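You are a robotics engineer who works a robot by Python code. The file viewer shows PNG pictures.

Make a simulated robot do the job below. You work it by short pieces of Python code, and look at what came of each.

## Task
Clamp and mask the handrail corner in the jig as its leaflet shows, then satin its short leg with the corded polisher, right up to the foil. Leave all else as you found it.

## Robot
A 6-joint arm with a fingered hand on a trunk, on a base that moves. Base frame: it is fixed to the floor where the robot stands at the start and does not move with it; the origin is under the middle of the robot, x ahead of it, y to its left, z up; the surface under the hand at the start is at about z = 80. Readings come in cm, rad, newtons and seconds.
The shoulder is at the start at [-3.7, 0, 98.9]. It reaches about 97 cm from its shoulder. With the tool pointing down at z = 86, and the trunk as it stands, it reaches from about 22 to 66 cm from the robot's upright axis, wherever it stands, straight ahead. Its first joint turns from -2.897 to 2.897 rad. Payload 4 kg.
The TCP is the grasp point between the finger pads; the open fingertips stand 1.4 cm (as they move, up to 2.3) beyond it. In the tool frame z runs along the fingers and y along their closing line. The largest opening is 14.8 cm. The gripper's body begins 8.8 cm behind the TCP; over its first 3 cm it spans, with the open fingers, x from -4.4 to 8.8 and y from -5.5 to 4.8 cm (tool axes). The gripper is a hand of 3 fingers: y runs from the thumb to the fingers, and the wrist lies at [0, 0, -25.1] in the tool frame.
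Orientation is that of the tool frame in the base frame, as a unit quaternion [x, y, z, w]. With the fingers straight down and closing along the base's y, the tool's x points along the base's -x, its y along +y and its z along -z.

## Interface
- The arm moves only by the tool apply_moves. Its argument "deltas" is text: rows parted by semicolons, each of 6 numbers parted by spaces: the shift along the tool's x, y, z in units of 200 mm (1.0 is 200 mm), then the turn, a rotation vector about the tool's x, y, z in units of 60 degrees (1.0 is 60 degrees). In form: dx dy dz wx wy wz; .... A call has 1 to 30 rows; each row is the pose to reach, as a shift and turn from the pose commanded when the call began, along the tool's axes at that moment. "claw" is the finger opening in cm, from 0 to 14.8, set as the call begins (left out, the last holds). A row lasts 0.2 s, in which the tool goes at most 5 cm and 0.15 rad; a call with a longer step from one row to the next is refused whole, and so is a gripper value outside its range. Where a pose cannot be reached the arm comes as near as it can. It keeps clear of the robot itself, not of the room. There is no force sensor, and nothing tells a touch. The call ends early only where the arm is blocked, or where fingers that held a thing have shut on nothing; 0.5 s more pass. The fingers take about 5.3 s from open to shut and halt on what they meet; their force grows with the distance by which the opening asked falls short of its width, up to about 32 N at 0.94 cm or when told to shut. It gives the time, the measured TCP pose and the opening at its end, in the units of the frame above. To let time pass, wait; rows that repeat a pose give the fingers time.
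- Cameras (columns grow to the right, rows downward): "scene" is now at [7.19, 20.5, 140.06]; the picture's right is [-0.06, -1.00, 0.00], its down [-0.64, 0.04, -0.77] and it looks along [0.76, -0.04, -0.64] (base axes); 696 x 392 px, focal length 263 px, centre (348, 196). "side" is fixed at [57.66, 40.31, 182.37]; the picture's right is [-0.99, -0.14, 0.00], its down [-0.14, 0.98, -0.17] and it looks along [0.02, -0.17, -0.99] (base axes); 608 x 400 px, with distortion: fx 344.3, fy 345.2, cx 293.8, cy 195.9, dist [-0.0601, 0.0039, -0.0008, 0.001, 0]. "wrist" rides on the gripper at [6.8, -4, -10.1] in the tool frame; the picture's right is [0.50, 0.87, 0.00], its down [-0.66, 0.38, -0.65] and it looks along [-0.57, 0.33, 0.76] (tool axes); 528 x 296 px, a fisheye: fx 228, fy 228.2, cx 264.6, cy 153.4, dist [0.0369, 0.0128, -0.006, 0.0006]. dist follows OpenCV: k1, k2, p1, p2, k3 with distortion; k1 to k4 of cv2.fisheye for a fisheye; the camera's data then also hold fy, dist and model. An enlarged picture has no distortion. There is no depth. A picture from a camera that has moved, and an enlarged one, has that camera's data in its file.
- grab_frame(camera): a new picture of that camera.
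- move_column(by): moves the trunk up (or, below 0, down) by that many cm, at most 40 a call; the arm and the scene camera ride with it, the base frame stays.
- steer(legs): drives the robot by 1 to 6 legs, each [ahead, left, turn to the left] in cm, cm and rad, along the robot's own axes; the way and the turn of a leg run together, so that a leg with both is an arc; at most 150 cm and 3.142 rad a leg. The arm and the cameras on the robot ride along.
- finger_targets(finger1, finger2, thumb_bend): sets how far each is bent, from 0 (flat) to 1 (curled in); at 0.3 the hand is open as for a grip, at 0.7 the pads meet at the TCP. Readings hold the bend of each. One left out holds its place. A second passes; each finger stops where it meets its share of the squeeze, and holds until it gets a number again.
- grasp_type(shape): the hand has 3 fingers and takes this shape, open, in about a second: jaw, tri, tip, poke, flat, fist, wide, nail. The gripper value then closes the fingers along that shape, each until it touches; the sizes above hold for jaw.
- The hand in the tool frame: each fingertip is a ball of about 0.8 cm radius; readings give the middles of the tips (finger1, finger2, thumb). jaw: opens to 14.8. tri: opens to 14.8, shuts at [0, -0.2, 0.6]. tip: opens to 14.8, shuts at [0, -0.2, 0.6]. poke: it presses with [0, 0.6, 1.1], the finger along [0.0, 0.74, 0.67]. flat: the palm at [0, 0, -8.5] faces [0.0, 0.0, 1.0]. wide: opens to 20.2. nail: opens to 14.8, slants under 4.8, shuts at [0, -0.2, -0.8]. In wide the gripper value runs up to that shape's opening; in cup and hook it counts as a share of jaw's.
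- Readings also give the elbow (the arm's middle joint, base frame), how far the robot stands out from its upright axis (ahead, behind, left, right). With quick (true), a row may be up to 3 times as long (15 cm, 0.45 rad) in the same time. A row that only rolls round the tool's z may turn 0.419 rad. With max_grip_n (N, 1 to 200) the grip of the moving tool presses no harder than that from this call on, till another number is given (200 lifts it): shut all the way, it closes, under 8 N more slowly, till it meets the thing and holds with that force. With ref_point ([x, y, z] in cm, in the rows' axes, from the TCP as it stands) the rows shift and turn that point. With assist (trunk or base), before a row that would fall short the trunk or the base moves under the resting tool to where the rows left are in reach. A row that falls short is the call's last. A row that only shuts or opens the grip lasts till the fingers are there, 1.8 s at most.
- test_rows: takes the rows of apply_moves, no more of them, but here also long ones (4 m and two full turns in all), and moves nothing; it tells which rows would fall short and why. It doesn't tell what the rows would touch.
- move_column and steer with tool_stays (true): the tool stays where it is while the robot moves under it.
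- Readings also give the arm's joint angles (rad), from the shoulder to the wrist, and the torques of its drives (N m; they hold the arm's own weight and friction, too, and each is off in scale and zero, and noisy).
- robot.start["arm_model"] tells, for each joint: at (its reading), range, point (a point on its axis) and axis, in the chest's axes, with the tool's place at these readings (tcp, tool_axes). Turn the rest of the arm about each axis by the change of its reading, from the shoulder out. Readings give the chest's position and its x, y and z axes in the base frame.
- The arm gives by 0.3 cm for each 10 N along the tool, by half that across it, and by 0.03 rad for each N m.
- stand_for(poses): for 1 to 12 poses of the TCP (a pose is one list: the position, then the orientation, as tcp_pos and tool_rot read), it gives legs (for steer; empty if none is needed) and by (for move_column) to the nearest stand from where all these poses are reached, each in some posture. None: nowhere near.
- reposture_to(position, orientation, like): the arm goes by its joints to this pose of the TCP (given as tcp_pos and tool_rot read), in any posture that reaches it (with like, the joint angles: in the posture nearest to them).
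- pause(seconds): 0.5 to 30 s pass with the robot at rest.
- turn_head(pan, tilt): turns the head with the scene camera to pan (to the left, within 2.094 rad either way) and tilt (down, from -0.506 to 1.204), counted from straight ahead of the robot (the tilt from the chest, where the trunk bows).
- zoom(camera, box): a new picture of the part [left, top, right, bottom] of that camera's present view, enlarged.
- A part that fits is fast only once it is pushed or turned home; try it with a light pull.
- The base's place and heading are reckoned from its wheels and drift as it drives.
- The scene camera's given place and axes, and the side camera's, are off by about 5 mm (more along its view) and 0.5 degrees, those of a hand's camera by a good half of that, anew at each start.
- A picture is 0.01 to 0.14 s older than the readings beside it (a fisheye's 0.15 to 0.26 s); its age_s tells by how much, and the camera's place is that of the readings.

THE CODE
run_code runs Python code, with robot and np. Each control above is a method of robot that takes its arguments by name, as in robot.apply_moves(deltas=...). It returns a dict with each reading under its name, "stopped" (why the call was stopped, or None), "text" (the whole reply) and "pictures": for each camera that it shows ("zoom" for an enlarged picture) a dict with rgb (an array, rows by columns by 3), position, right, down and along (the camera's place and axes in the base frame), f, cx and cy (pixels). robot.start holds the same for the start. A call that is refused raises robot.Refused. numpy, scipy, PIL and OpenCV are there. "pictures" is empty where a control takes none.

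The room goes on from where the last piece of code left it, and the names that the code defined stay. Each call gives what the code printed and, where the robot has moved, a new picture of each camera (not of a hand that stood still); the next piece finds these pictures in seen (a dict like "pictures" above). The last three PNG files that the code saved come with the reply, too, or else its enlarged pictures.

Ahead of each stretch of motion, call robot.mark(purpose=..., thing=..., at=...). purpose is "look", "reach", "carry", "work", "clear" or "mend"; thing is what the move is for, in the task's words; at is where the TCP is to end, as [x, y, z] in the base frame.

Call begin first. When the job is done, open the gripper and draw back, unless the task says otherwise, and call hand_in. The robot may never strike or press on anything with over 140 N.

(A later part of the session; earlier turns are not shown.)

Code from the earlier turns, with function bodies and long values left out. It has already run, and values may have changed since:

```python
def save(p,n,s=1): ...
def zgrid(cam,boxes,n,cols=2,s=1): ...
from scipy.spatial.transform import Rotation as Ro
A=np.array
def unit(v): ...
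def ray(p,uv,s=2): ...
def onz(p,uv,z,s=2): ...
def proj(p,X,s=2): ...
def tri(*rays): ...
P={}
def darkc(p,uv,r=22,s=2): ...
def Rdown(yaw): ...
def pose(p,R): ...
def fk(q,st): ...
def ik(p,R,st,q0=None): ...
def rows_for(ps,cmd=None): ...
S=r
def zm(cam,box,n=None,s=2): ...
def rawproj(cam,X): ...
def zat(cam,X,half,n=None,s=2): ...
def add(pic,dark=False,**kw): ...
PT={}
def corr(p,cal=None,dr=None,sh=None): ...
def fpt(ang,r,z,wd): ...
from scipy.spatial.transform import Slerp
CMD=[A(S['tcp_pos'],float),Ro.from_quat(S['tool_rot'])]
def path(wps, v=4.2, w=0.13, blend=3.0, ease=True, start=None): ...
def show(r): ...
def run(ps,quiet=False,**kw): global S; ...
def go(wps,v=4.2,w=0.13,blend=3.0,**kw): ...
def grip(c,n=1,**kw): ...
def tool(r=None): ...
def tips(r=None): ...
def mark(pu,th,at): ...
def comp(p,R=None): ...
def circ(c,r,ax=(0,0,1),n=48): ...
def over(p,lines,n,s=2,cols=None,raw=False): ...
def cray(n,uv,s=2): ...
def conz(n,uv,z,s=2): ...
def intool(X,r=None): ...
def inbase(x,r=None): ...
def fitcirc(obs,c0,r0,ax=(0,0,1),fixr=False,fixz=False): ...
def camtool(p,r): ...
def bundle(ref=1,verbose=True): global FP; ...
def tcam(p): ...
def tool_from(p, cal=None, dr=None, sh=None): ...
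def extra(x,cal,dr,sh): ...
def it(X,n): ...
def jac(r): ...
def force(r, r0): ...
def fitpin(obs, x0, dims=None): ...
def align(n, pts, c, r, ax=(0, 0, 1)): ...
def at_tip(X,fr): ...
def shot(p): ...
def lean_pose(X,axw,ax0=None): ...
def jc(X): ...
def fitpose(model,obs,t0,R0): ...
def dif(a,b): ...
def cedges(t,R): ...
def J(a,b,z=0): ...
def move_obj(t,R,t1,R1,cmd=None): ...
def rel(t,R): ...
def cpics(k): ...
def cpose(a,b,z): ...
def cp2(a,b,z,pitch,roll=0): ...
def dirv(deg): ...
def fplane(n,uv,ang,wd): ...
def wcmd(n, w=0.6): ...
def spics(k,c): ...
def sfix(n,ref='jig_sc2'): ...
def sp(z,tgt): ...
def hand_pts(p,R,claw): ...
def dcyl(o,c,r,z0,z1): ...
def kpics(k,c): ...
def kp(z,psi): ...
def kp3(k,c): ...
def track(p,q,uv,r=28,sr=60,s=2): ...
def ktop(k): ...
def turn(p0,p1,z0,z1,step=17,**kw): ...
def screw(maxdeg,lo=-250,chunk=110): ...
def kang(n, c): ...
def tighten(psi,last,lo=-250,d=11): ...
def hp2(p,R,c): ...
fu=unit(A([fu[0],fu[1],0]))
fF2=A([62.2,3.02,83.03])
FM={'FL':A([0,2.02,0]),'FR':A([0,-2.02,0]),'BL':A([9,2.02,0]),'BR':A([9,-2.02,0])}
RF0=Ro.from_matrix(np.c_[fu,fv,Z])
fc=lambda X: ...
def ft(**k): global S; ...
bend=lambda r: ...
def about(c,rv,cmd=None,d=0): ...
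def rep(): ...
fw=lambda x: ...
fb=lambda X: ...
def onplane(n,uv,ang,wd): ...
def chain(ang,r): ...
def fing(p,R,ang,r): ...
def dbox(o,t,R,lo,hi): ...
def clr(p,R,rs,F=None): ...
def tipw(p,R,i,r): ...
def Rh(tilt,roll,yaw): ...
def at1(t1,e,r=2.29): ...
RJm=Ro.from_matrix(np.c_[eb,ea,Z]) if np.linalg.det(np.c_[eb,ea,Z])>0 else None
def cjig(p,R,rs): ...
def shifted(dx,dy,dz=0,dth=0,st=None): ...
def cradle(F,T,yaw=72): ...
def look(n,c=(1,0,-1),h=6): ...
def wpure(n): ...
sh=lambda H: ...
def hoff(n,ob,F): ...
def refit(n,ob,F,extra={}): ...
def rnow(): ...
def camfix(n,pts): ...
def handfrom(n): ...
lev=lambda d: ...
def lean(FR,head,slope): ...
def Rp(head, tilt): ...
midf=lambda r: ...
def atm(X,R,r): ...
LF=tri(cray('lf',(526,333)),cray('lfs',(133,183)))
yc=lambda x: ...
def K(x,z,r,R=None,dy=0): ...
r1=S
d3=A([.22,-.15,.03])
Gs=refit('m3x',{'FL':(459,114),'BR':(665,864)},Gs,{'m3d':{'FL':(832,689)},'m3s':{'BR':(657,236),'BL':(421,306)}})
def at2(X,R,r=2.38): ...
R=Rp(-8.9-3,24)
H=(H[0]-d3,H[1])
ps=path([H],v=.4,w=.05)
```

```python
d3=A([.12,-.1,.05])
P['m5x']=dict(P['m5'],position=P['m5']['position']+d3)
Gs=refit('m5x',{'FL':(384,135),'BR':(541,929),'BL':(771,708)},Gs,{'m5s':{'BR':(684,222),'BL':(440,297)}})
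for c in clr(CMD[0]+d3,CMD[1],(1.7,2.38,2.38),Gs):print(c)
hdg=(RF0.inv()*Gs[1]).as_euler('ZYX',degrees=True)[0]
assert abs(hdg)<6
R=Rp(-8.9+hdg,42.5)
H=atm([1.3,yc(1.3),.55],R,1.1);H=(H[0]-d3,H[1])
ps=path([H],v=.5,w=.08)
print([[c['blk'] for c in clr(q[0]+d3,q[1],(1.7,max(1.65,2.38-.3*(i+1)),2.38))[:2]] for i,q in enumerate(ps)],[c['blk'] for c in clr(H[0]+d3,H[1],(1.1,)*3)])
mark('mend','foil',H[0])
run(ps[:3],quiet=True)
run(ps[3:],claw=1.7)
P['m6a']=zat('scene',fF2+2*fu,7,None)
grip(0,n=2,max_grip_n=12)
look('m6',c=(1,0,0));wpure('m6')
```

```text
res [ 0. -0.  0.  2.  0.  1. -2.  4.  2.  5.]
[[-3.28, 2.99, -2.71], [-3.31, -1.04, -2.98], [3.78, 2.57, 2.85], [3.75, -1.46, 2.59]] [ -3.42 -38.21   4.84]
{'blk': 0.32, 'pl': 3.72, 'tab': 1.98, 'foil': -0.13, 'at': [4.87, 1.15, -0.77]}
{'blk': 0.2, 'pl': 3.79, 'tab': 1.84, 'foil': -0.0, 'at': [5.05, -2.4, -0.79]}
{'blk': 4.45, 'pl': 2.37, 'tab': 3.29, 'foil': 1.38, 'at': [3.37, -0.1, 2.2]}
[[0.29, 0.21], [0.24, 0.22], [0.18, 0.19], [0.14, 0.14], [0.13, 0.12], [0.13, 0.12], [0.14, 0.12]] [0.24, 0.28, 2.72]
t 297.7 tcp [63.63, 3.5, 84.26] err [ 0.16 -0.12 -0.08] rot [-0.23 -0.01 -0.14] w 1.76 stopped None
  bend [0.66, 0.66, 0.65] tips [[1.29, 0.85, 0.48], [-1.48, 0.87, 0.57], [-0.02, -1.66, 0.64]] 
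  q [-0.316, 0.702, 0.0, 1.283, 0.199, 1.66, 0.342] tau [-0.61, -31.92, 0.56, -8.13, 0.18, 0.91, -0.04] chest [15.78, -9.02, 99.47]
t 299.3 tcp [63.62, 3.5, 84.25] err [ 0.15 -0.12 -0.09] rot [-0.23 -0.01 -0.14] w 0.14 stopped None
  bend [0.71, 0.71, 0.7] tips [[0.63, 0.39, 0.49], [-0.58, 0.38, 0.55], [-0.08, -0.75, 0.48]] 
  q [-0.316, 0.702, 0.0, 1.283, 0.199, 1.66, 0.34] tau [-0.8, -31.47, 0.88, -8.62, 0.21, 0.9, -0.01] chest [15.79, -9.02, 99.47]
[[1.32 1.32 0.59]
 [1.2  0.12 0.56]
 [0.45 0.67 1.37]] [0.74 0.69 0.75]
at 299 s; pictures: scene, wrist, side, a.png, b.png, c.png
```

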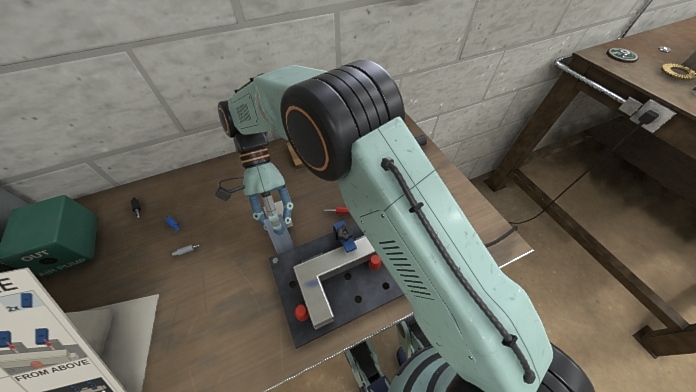

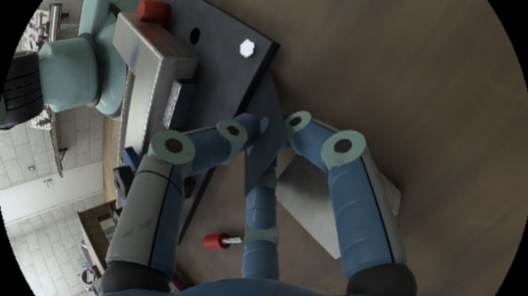

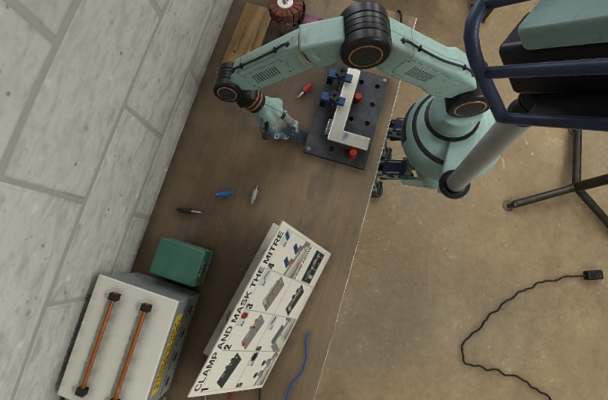

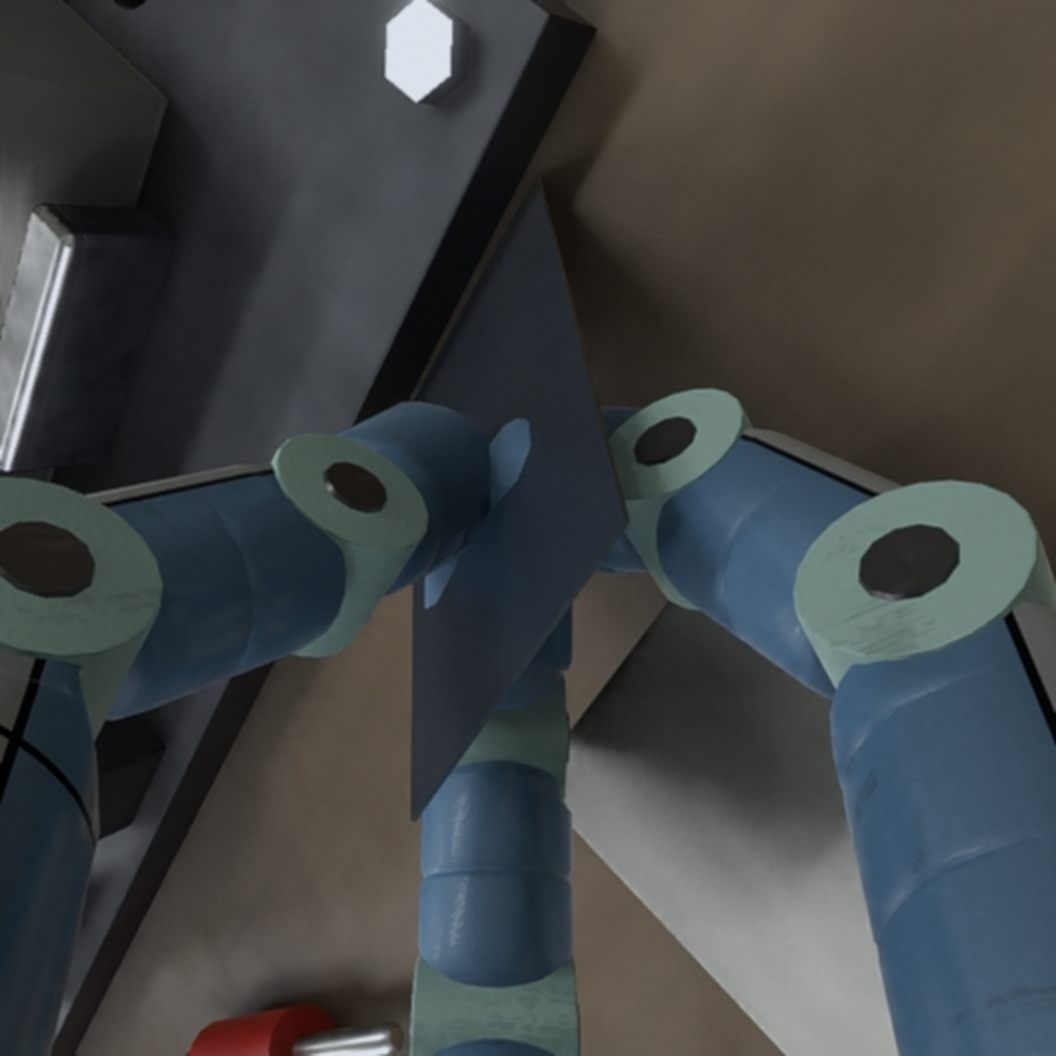

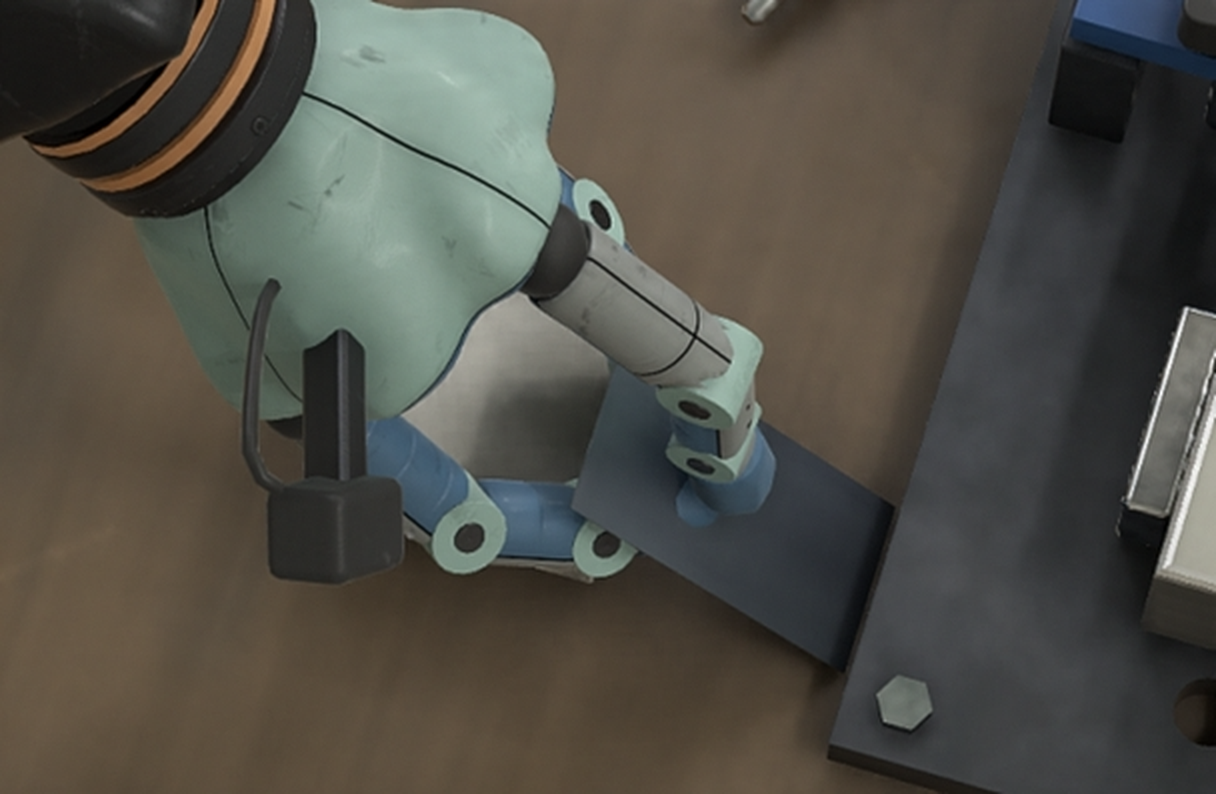

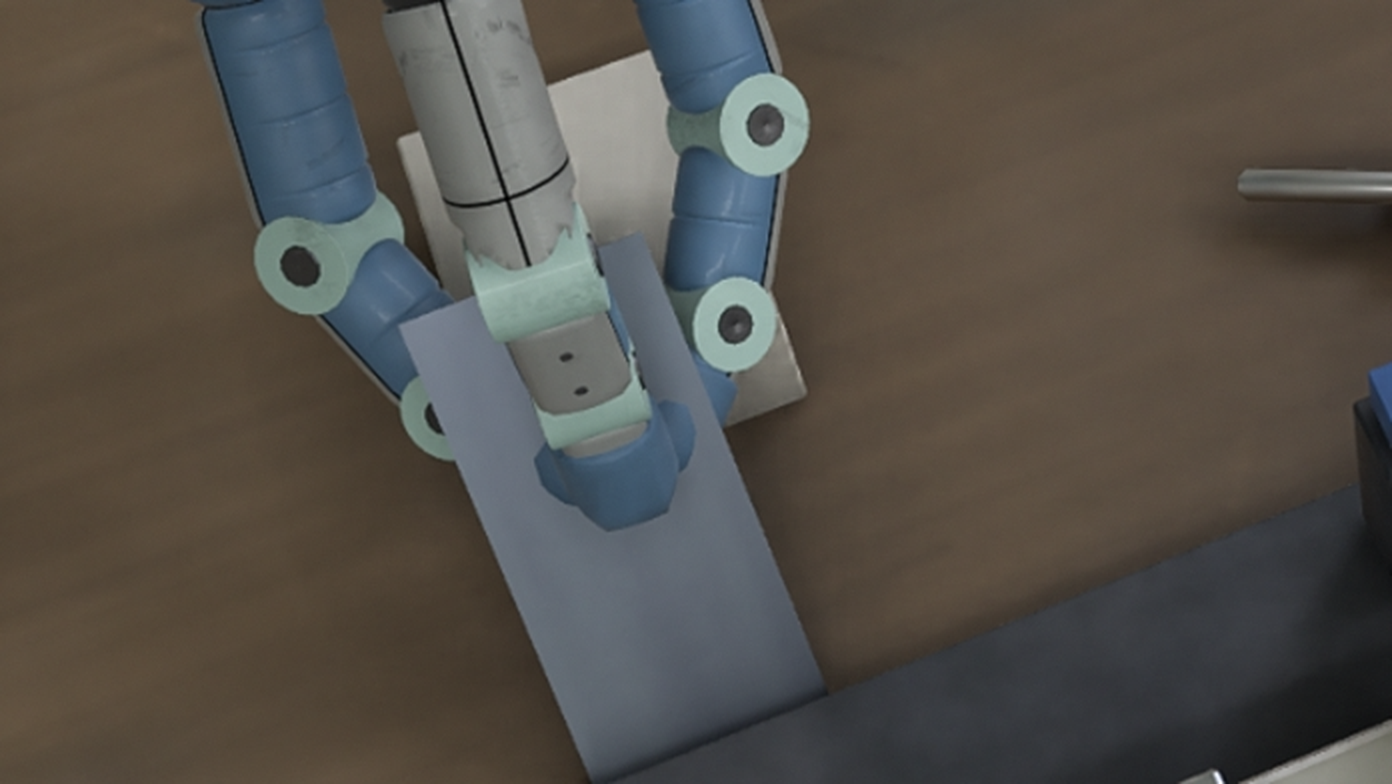

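```python
BX=[200,50,340,215]
P['n0']=zm('wrist',BX,None);wpure('n0')
mark('carry','foil',J(4.5,-6.5,7))
go([(CMD[0]+[0,0,2]+.3*fu,CMD[1])],v=.8)
P['n1']=zm('wrist',BX,None);wpure('n1')
save(np.hstack([P['n0']['rgb'],P['n1']['rgb']]),'a.png',2);print(P['n1']['rgb'].shape)
P['n1d']=zat('side',fF2+3*fu,9,'b.png');P['n1s']=zat('scene',fF2+2*fu,7,'c.png')
```

```text
t 300.6 tcp [63.83, 3.53, 86.4] err [ 0.06 -0.04  0.06] rot [-0.23 -0.01 -0.14] w 0.14 stopped None
  bend [0.71, 0.71, 0.7] tips [[0.63, 0.39, 0.49], [-0.58, 0.38, 0.55], [-0.08, -0.75, 0.48]] 
  q [-0.318, 0.679, 0.0, 1.258, 0.201, 1.703, 0.353] tau [-0.92, -30.93, 0.84, -8.91, 0.32, 1.03, 0.0] chest [15.79, -9.02, 99.47]
(528, 528, 3)
at 301 s; pictures: scene, wrist, side, b.png, c.png
```

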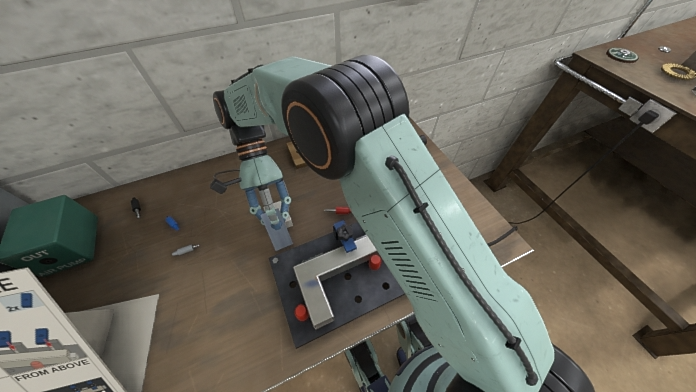

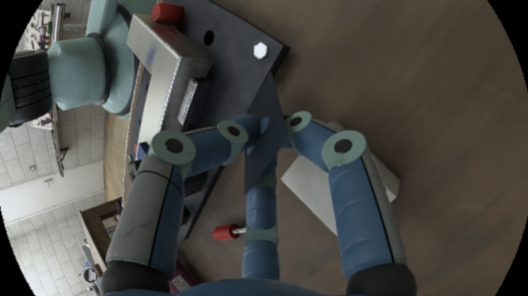

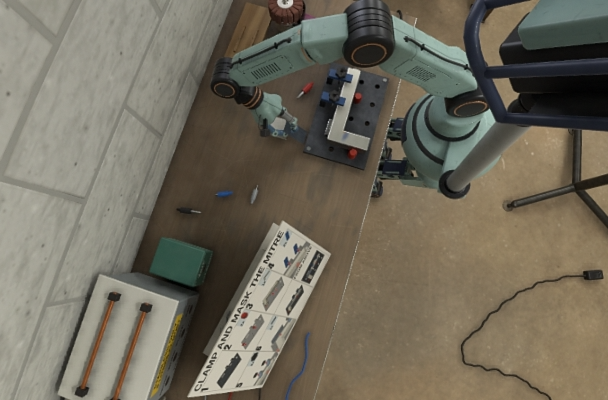

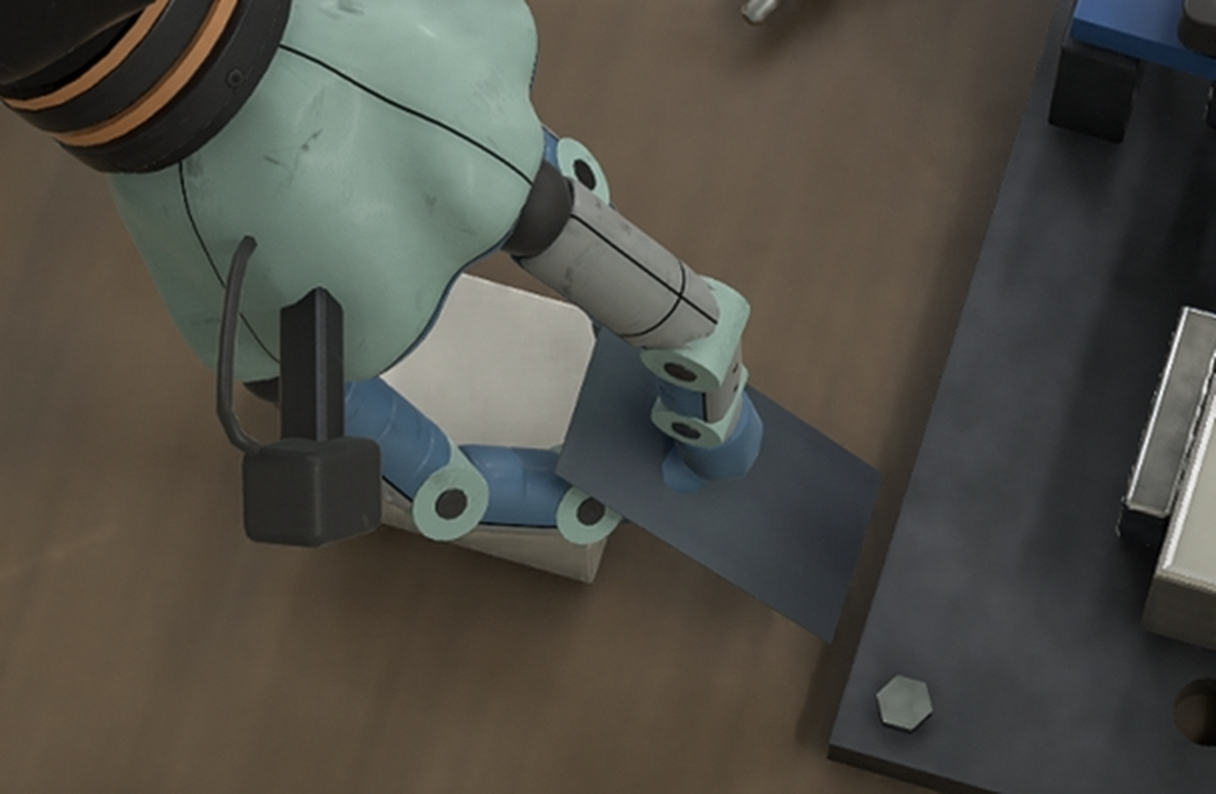

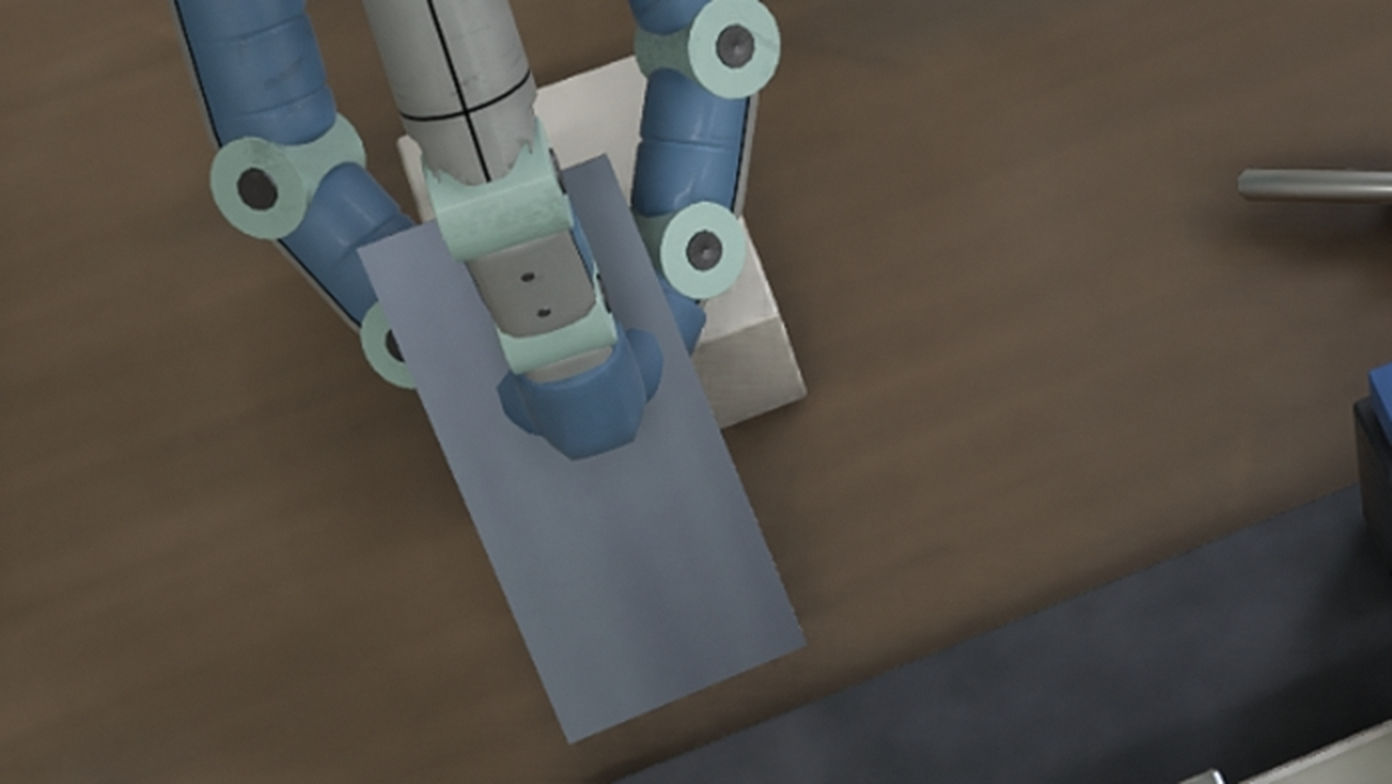

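```python
d3=A([.1,-.08,0])
P['n1x']=dict(P['m6'],position=P['m6']['position']+d3+[0,0,2]+.3*fu)
Gs=refit('n1x',{'FL':(540,180),'BR':(413,821),'BL':(628,522)},(Gs[0]+[0,0,2],Gs[1]),{'n1s':{'BR':(606,153),'BL':(357,249),'FL':(570,743),'FR':(807,642)},'n1d':{'FL':(832,642),'FR':(881,470),'BL':(555,472)}})
Rh_=CMD[1].inv()*Gs[1];th_=CMD[1].inv().apply(Gs[0]-CMD[0]-d3)
print('in hand',th_,Rh_.as_matrix().T,'pinch at',Rh_.inv().apply(A([0,0,.55])-th_))
def put(a,z,el,b=-6.5):
    Rw=Ro.from_euler('z',81.2,degrees=True)*Ro.from_euler('y',-el,degrees=True);R=Rw*Rh_.inv();return (J(a,b,4.03+z)-R.apply(th_),R)
Hh=put(8,1.5,24)
sl=Slerp([0,1],Ro.concatenate([CMD[1],Hh[1]]))
W=[(CMD[0]+[-1.5,0,4.5],sl(.18)),((CMD[0]+Hh[0])/2*[1,1,0]+[-2,0,91.3],sl(.65)),Hh]
ps=path(W,v=2.2,w=.11,blend=3)
qq=None;ok=True
for q in ps:
    qq,e=ik(*q,S,qq);w=fk(qq,S)[2][5];c=A([q[1].apply(Rh_.apply(FM[k])+th_)+q[0] for k in FM])
    print(e,qq,'leaflet',round(np.linalg.norm(w-LF[0]),1),'low',jc(c[c[:,2].argmin()]),min(cjig(*q,(.8,)*3).values()))
print(robot.test_rows(deltas=rows_for(ps))['text'])
```

```text
res [ 4. -0.  0.  5. -1.  1. -4.  1. -0.  1.  2.  0. -1.  1.  2. -2.  3.  2.  2.  0.]
[[-2.71, 3.05, -0.99], [-2.66, -0.99, -0.85], [3.47, 3.35, 5.55], [3.52, -0.68, 5.69]] [  2.79 -46.59  -2.92]
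in hand [ 0.06 -0.29  6.01] [[ 0.07  0.01 -1.  ]
 [ 1.   -0.03  0.07]
 [-0.03 -1.   -0.02]] pinch at [ 5.44 -0.47 -0.2 ]
0.0 [-0.33  0.68  0.    1.25  0.18  1.73  0.34] leaflet 37.2 low [ -1.01 -14.62   1.56] 8.65
0.0 [-0.35  0.68  0.    1.23  0.15  1.78  0.31] leaflet 36.0 low [ -0.59 -14.06   2.72] 8.82
0.0 [-0.39  0.68  0.    1.2   0.09  1.85  0.27] leaflet 34.3 low [  0.06 -13.23   4.33] 8.94
0.0 [-0.43  0.68  0.    1.19  0.03  1.9   0.22] leaflet 32.3 low [  0.73 -12.33   5.41] 8.89
0.0 [-0.46  0.67  0.    1.21 -0.03  1.92  0.17] leaflet 30.1 low [  1.43 -11.35   5.91] 8.37
0.0 [-0.5   0.67  0.    1.23 -0.09  1.93  0.12] leaflet 27.7 low [  2.14 -10.35   6.09] 7.59
0.0 [-0.54  0.66  0.    1.27 -0.14  1.94  0.07] leaflet 25.2 low [ 2.85 -9.42  6.29] 6.87
0.0 [-0.58  0.66  0.    1.31 -0.2   1.94  0.02] leaflet 22.6 low [ 3.55 -8.55  6.5 ] 6.24
0.0 [-0.62  0.65  0.    1.35 -0.26  1.93 -0.02] leaflet 20.0 low [ 4.24 -7.74  6.71] 5.69
0.0 [-0.66  0.64  0.    1.4  -0.31  1.92 -0.07] leaflet 17.4 low [ 4.91 -7.01  6.9 ] 5.18
0.0 [-0.71  0.63  0.    1.46 -0.37  1.91 -0.1 ] leaflet 14.9 low [ 5.54 -6.39  6.91] 4.64
0.0 [-0.75  0.62  0.    1.51 -0.42  1.89 -0.14] leaflet 12.7 low [ 6.12 -5.88  6.73] 4.07
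0.0 [-0.79  0.62  0.    1.56 -0.47  1.86 -0.17] leaflet 10.9 low [ 6.66 -5.46  6.44] 3.55
0.0 [-0.83  0.62  0.    1.62 -0.52  1.84 -0.2 ] leaflet 9.8 low [ 7.16 -5.09  6.14] 3.06
0.0 [-0.88  0.61  0.    1.68 -0.56  1.81 -0.23] leaflet 9.8 low [ 7.6  -4.77  5.84] 2.56
0.0 [-0.91  0.61  0.    1.72 -0.59  1.79 -0.24] leaflet 10.3 low [ 7.87 -4.57  5.63] 2.24
0.0 [-0.92  0.61  0.    1.74 -0.61  1.78 -0.25] leaflet 10.8 low [ 8.   -4.48  5.53] 2.07
every row is in reach
fingertips at the last pose, as now bent (base frame): [[51.0, 3.9, 88.2], [52.1, 3.6, 88.2], [51.5, 3.3, 89.2]]
at 301 s; pictures: scene, wrist, side
```

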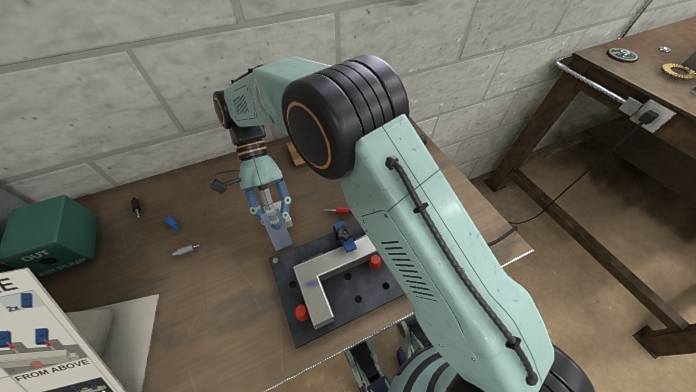

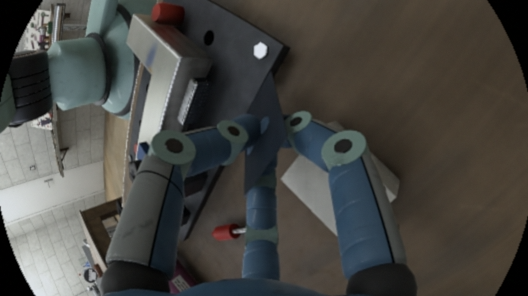

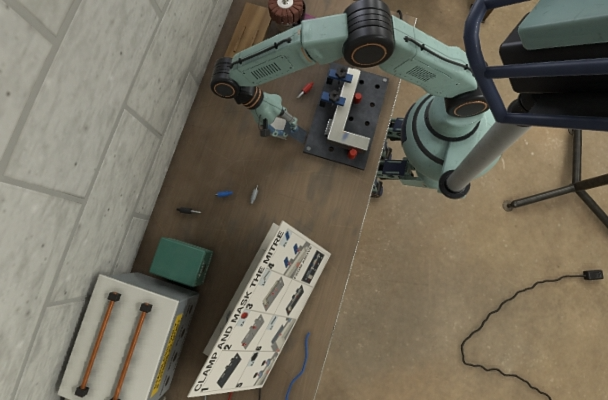

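```python
LB=conz('lf',(845,551),80.5);print(LB)
w=fk(A(S['joint angles']),S)[2][5]
P['wr']=zat('side',w,9,None);P['wrs']=zat('scene',w,9,None)
for n,f in(('wr','a.png'),('wrs','b.png')):
    q=corr(P[n]);e=unit(w-q['position']);e1=unit(np.cross(e,q['down']));e2=np.cross(e,e1)
    over(P[n],[[w+r*(np.cos(u)*e1+np.sin(u)*e2) for u in np.linspace(0,6.29,40)] for r in(4,6,8)],f)
def dseg(x,a,b): t=np.clip((x-a)@(b-a)/((b-a)@(b-a)),0,1);return float(np.linalg.norm(x-a-t*(b-a)))
for a,z,el in((8,1.5,24),(8,0,20),(8.5,0,20),(9,1.5,21),(9.5,0,22),(10,1.5,21)):
    q,e=ik(*put(a,z,el),S,qq);w=fk(q,S)[2][5];print(a,z,el,w,dseg(w,LF[0],LB))
```

```text
[47.53 37.92 80.5 ]
8 1.5 24 [56.84 26.26 99.34] 7.877855960052917
8 0 20 [56.96 27.07 95.84] 7.615111714115683
8.5 0 20 [56.89 26.57 95.84] 8.09700059825003
9 1.5 21 [56.78 25.89 97.85] 8.427978623039621
9.5 0 22 [56.68 25.2  96.85] 9.27190463703587
10 1.5 21 [56.63 24.9  97.85] 9.417196771486083
at 301 s; pictures: a.png, b.png
```

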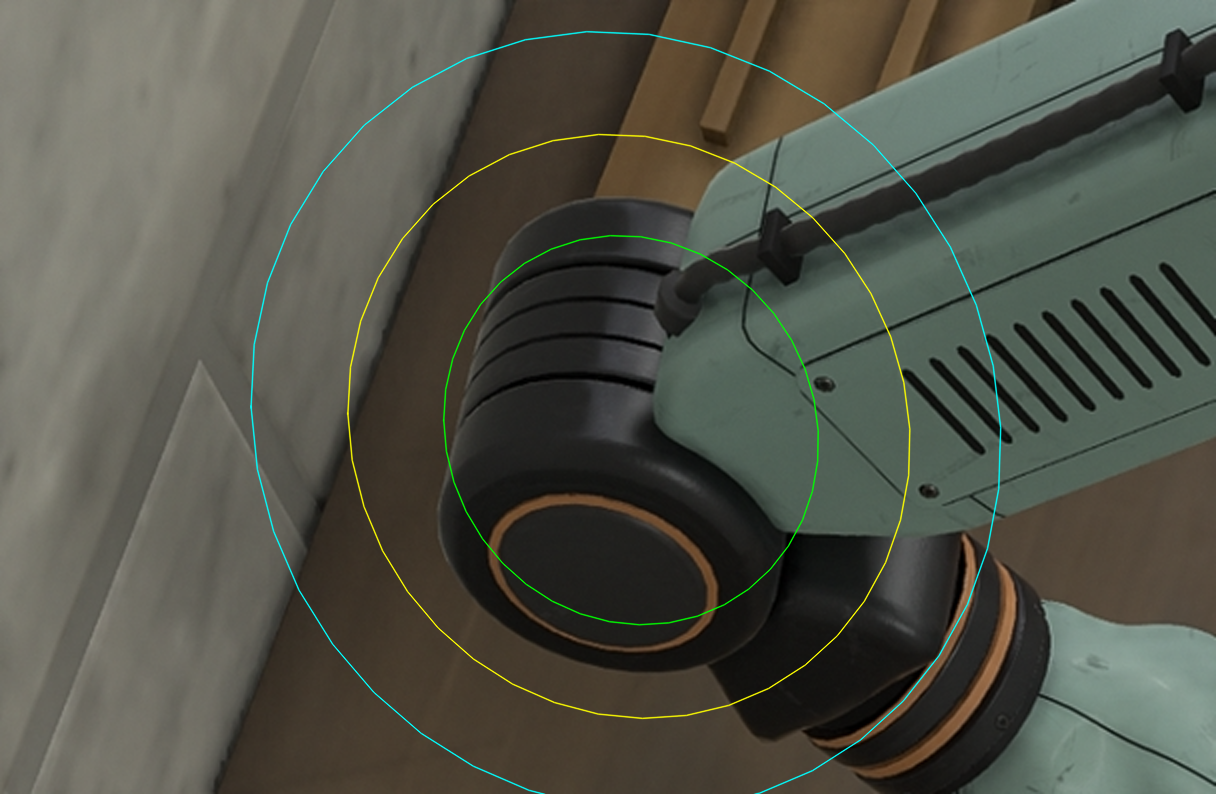

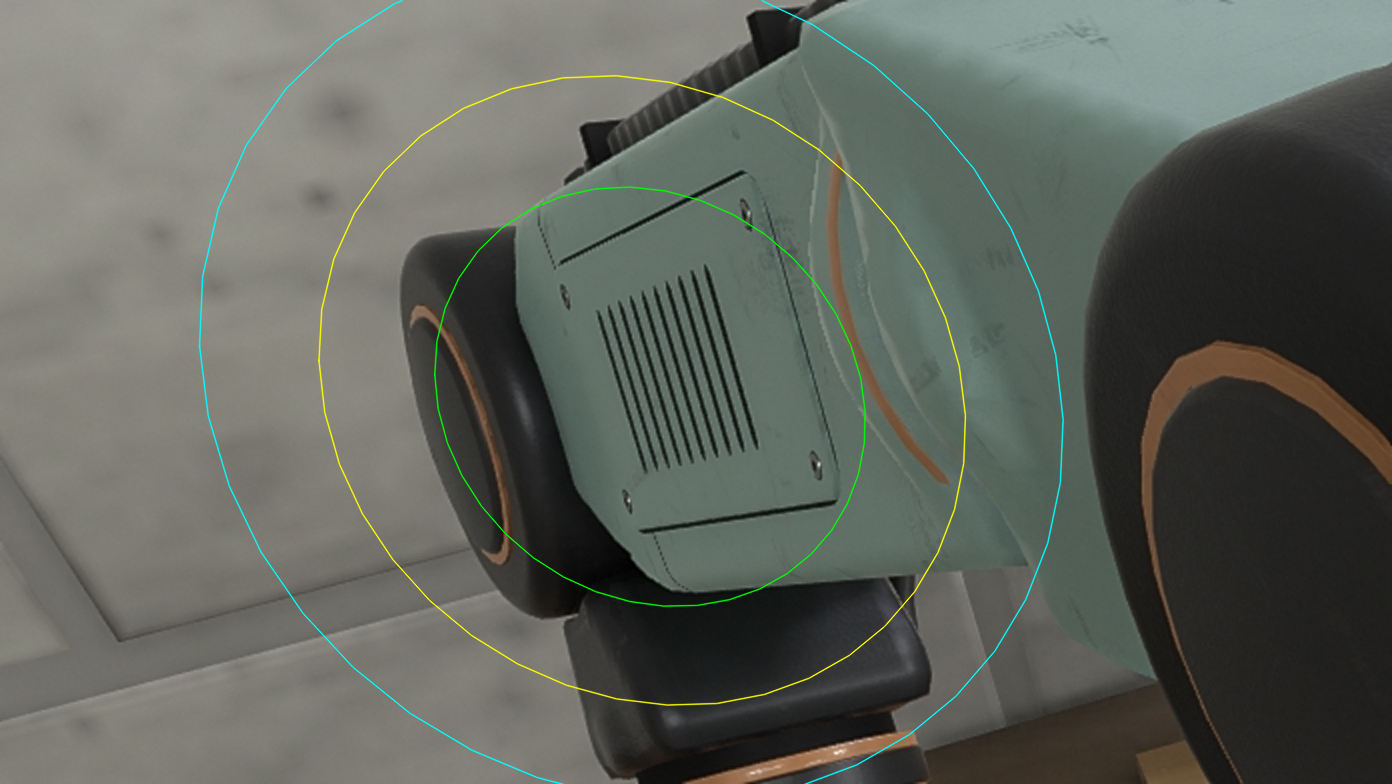

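```python
Hh=put(8.7,1.2,22)
sl=Slerp([0,1],Ro.concatenate([CMD[1],Hh[1]]))
W=[(CMD[0]+[-1.5,-.3,4.5],sl(.18)),((CMD[0]+Hh[0])/2*[1,1,0]+[-2,-1.2,91.0],sl(.65)),Hh]
ps=path(W,v=2.2,w=.11,blend=3)
qq=None;m=99
for q in ps:
    qq,e=ik(*q,S,qq);w=fk(qq,S)[2][5];m=min(m,dseg(w,LF[0],LB));assert e<.05
    o=A([np.r_[q[1].apply(Rh_.apply([x,y,0])+th_)+q[0],0] for x in(0,3) for y in(-2,0,2)])
    assert dbox(o,PT['hB'],RJm,[-9.6,1.3,0],[-4.5,25,4])>1 and dcyl(o,[52.89,-7.61],1.8,81,88)>1
print(m);assert m>7.9
mark('carry','foil',put(8.5,0,20)[0])
run(ps)
def lookj(n,h=6):
    P[n]=zat('wrist',J(5,-6.5,5),h,'a.png');wcmd(n)
    P[n+'d']=zat('side',J(5,-6.5,4),9,'b.png')
    P[n+'s']=zat('scene',J(5,-6.5,4),6,'c.png')
    print([jc(t).round(2).tolist() for t in tips()],rnow())
lookj('n2')
```

```text
8.301863311760197
t 304.5 tcp [51.53, 3.35, 88.24] err [ 0.1  -0.16 -0.1 ] rot [0.27 0.1  0.25] w 0.14 stopped None
  bend [0.71, 0.71, 0.7] tips [[0.63, 0.39, 0.49], [-0.58, 0.38, 0.55], [-0.08, -0.75, 0.48]] 
  q [-0.909, 0.627, 0.0, 1.754, -0.627, 1.778, -0.239] tau [-2.36, -27.33, 0.51, -5.98, -0.19, 1.12, -0.07] chest [15.79, -9.03, 99.47]
[[3.46, -6.48, 6.64], [3.61, -7.68, 6.62], [3.95, -7.16, 7.69]] [0.74 0.69 0.75]
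at 304 s; pictures: scene, wrist, side, a.png, b.png, c.png
```

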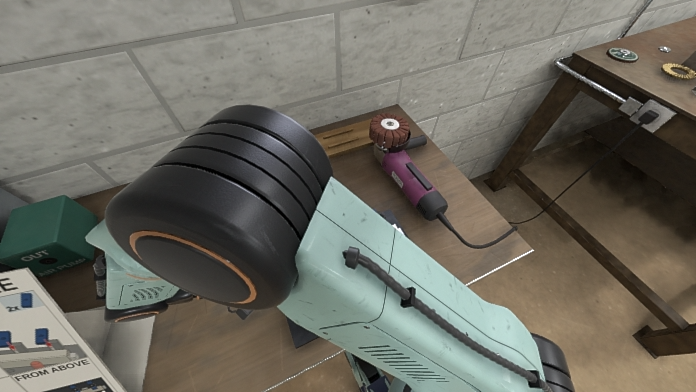

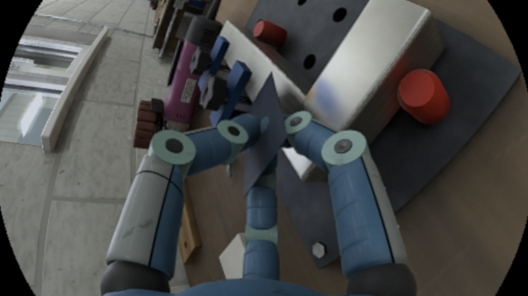

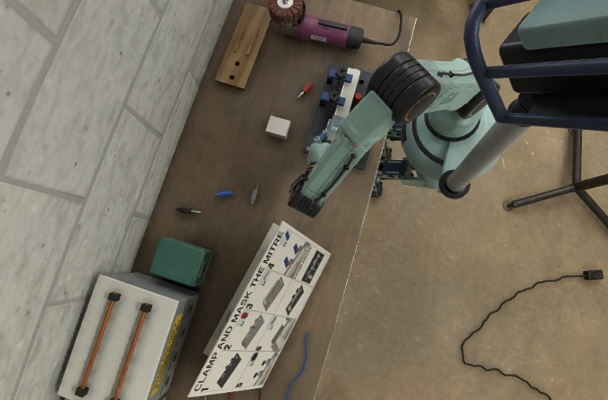

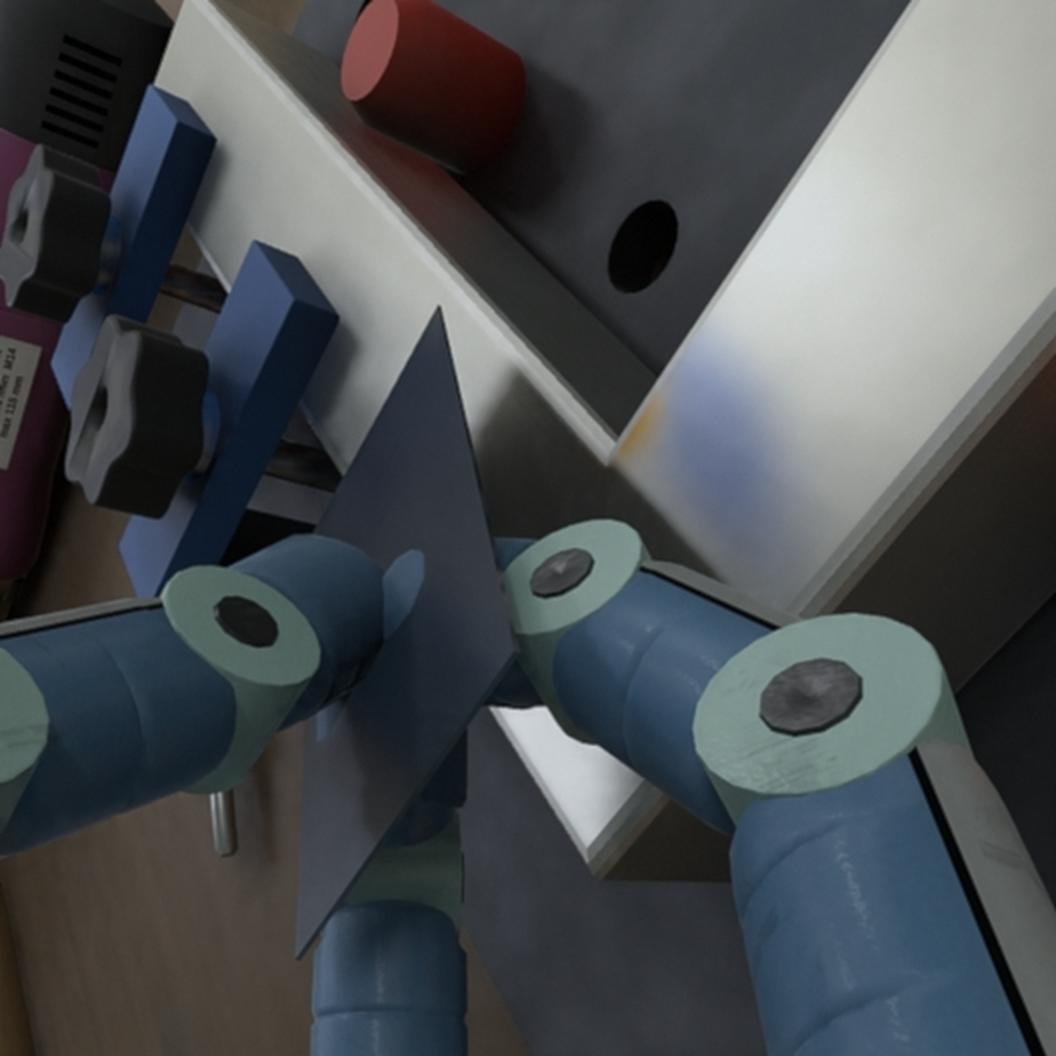

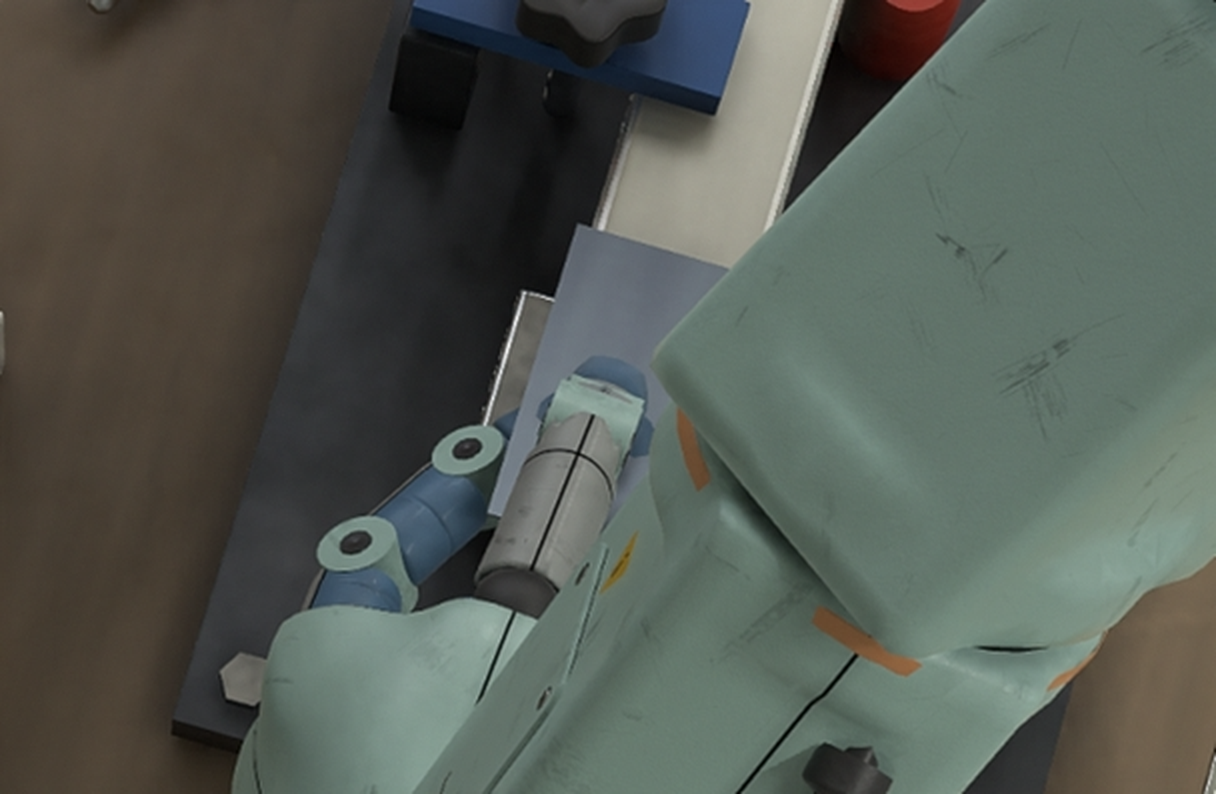

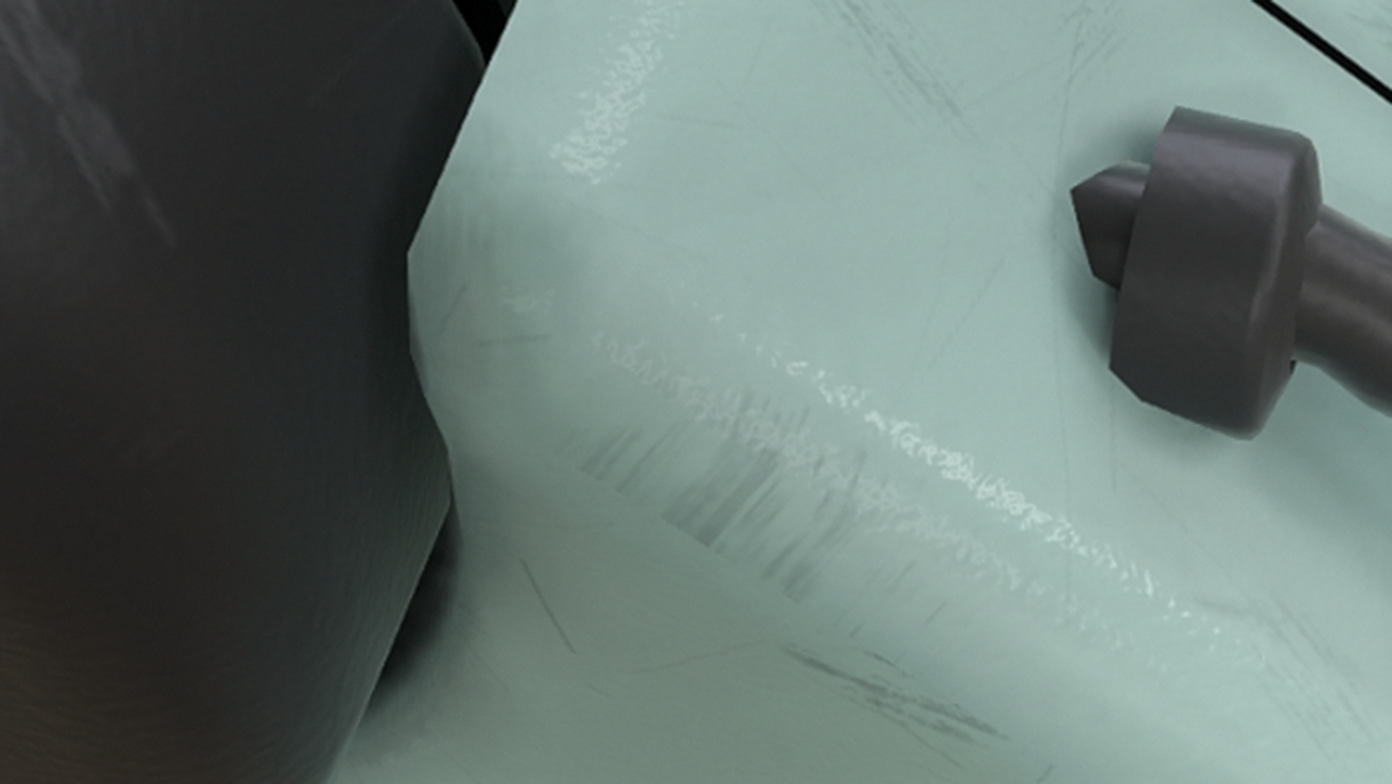

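```python
x=jc(conz('n2d',(578,224),86.25));e=jc(conz('n2d',(596,215),84.9));print(x,e)
P['pol_sc4']=zm('scene',[350,105,460,230],None);P['pol_side3']=zm('side',[262,0,372,62],None)
db=e[1]-x[1];assert abs(db)<.5
H=put(8.5,.1,19,b=-6.5+db);print(cjig(*H,(.75,)*3),[jc(tipw(*H,i,.72)) for i in range(3)])
mark('carry','foil',H[0])
go([H],v=.5,w=.04)
ft(thumb_bend=bend(3.0))
lookj('n3')
```

```text
[ 8.77 -8.85  5.2 ] [ 9.69 -8.53  3.85]
{'long': 0.06, 'short': 0.06, 'fence': 2.21, 'strap': 8.35, 'knob': 8.22, 'pin': 2.35} [array([ 3.16, -6.04,  5.35]), array([ 3.26, -7.28,  5.35]), array([ 3.58, -6.63,  6.37])]
t 305.9 tcp [51.39, 3.73, 86.96] err [ 0.22 -0.12  0.02] rot [ 0.02 -0.23  0.28] w 0.14 stopped None
  bend [0.71, 0.71, 0.7] tips [[0.63, 0.39, 0.49], [-0.58, 0.38, 0.55], [-0.08, -0.75, 0.48]] 
  q [-0.916, 0.689, 0.0, 1.731, -0.63, 1.805, -0.208] tau [-1.68, -25.68, 0.54, -6.31, -0.13, 0.41, 0.0] chest [15.78, -9.02, 99.47]
t 307.1 tcp [51.41, 3.72, 86.91] err [ 0.24 -0.13 -0.03] rot [ 0.02 -0.2   0.12] w 1.7 stopped None
  bend [0.7, 0.7, 0.58] tips [[0.65, 0.27, 0.52], [-0.61, 0.39, 0.5], [-0.04, -2.81, 0.51]] 
  q [-0.915, 0.689, 0.0, 1.731, -0.63, 1.803, -0.208] tau [-2.05, -27.35, 0.76, -5.79, -0.09, 1.03, 0.0] chest [15.79, -9.02, 99.47]
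[[3.21, -6.28, 5.43], [3.25, -7.54, 5.33], [4.3, -6.87, 8.33]] [0.7  0.72 2.81]
at 307 s; pictures: scene, wrist, side, a.png, b.png, c.png
```

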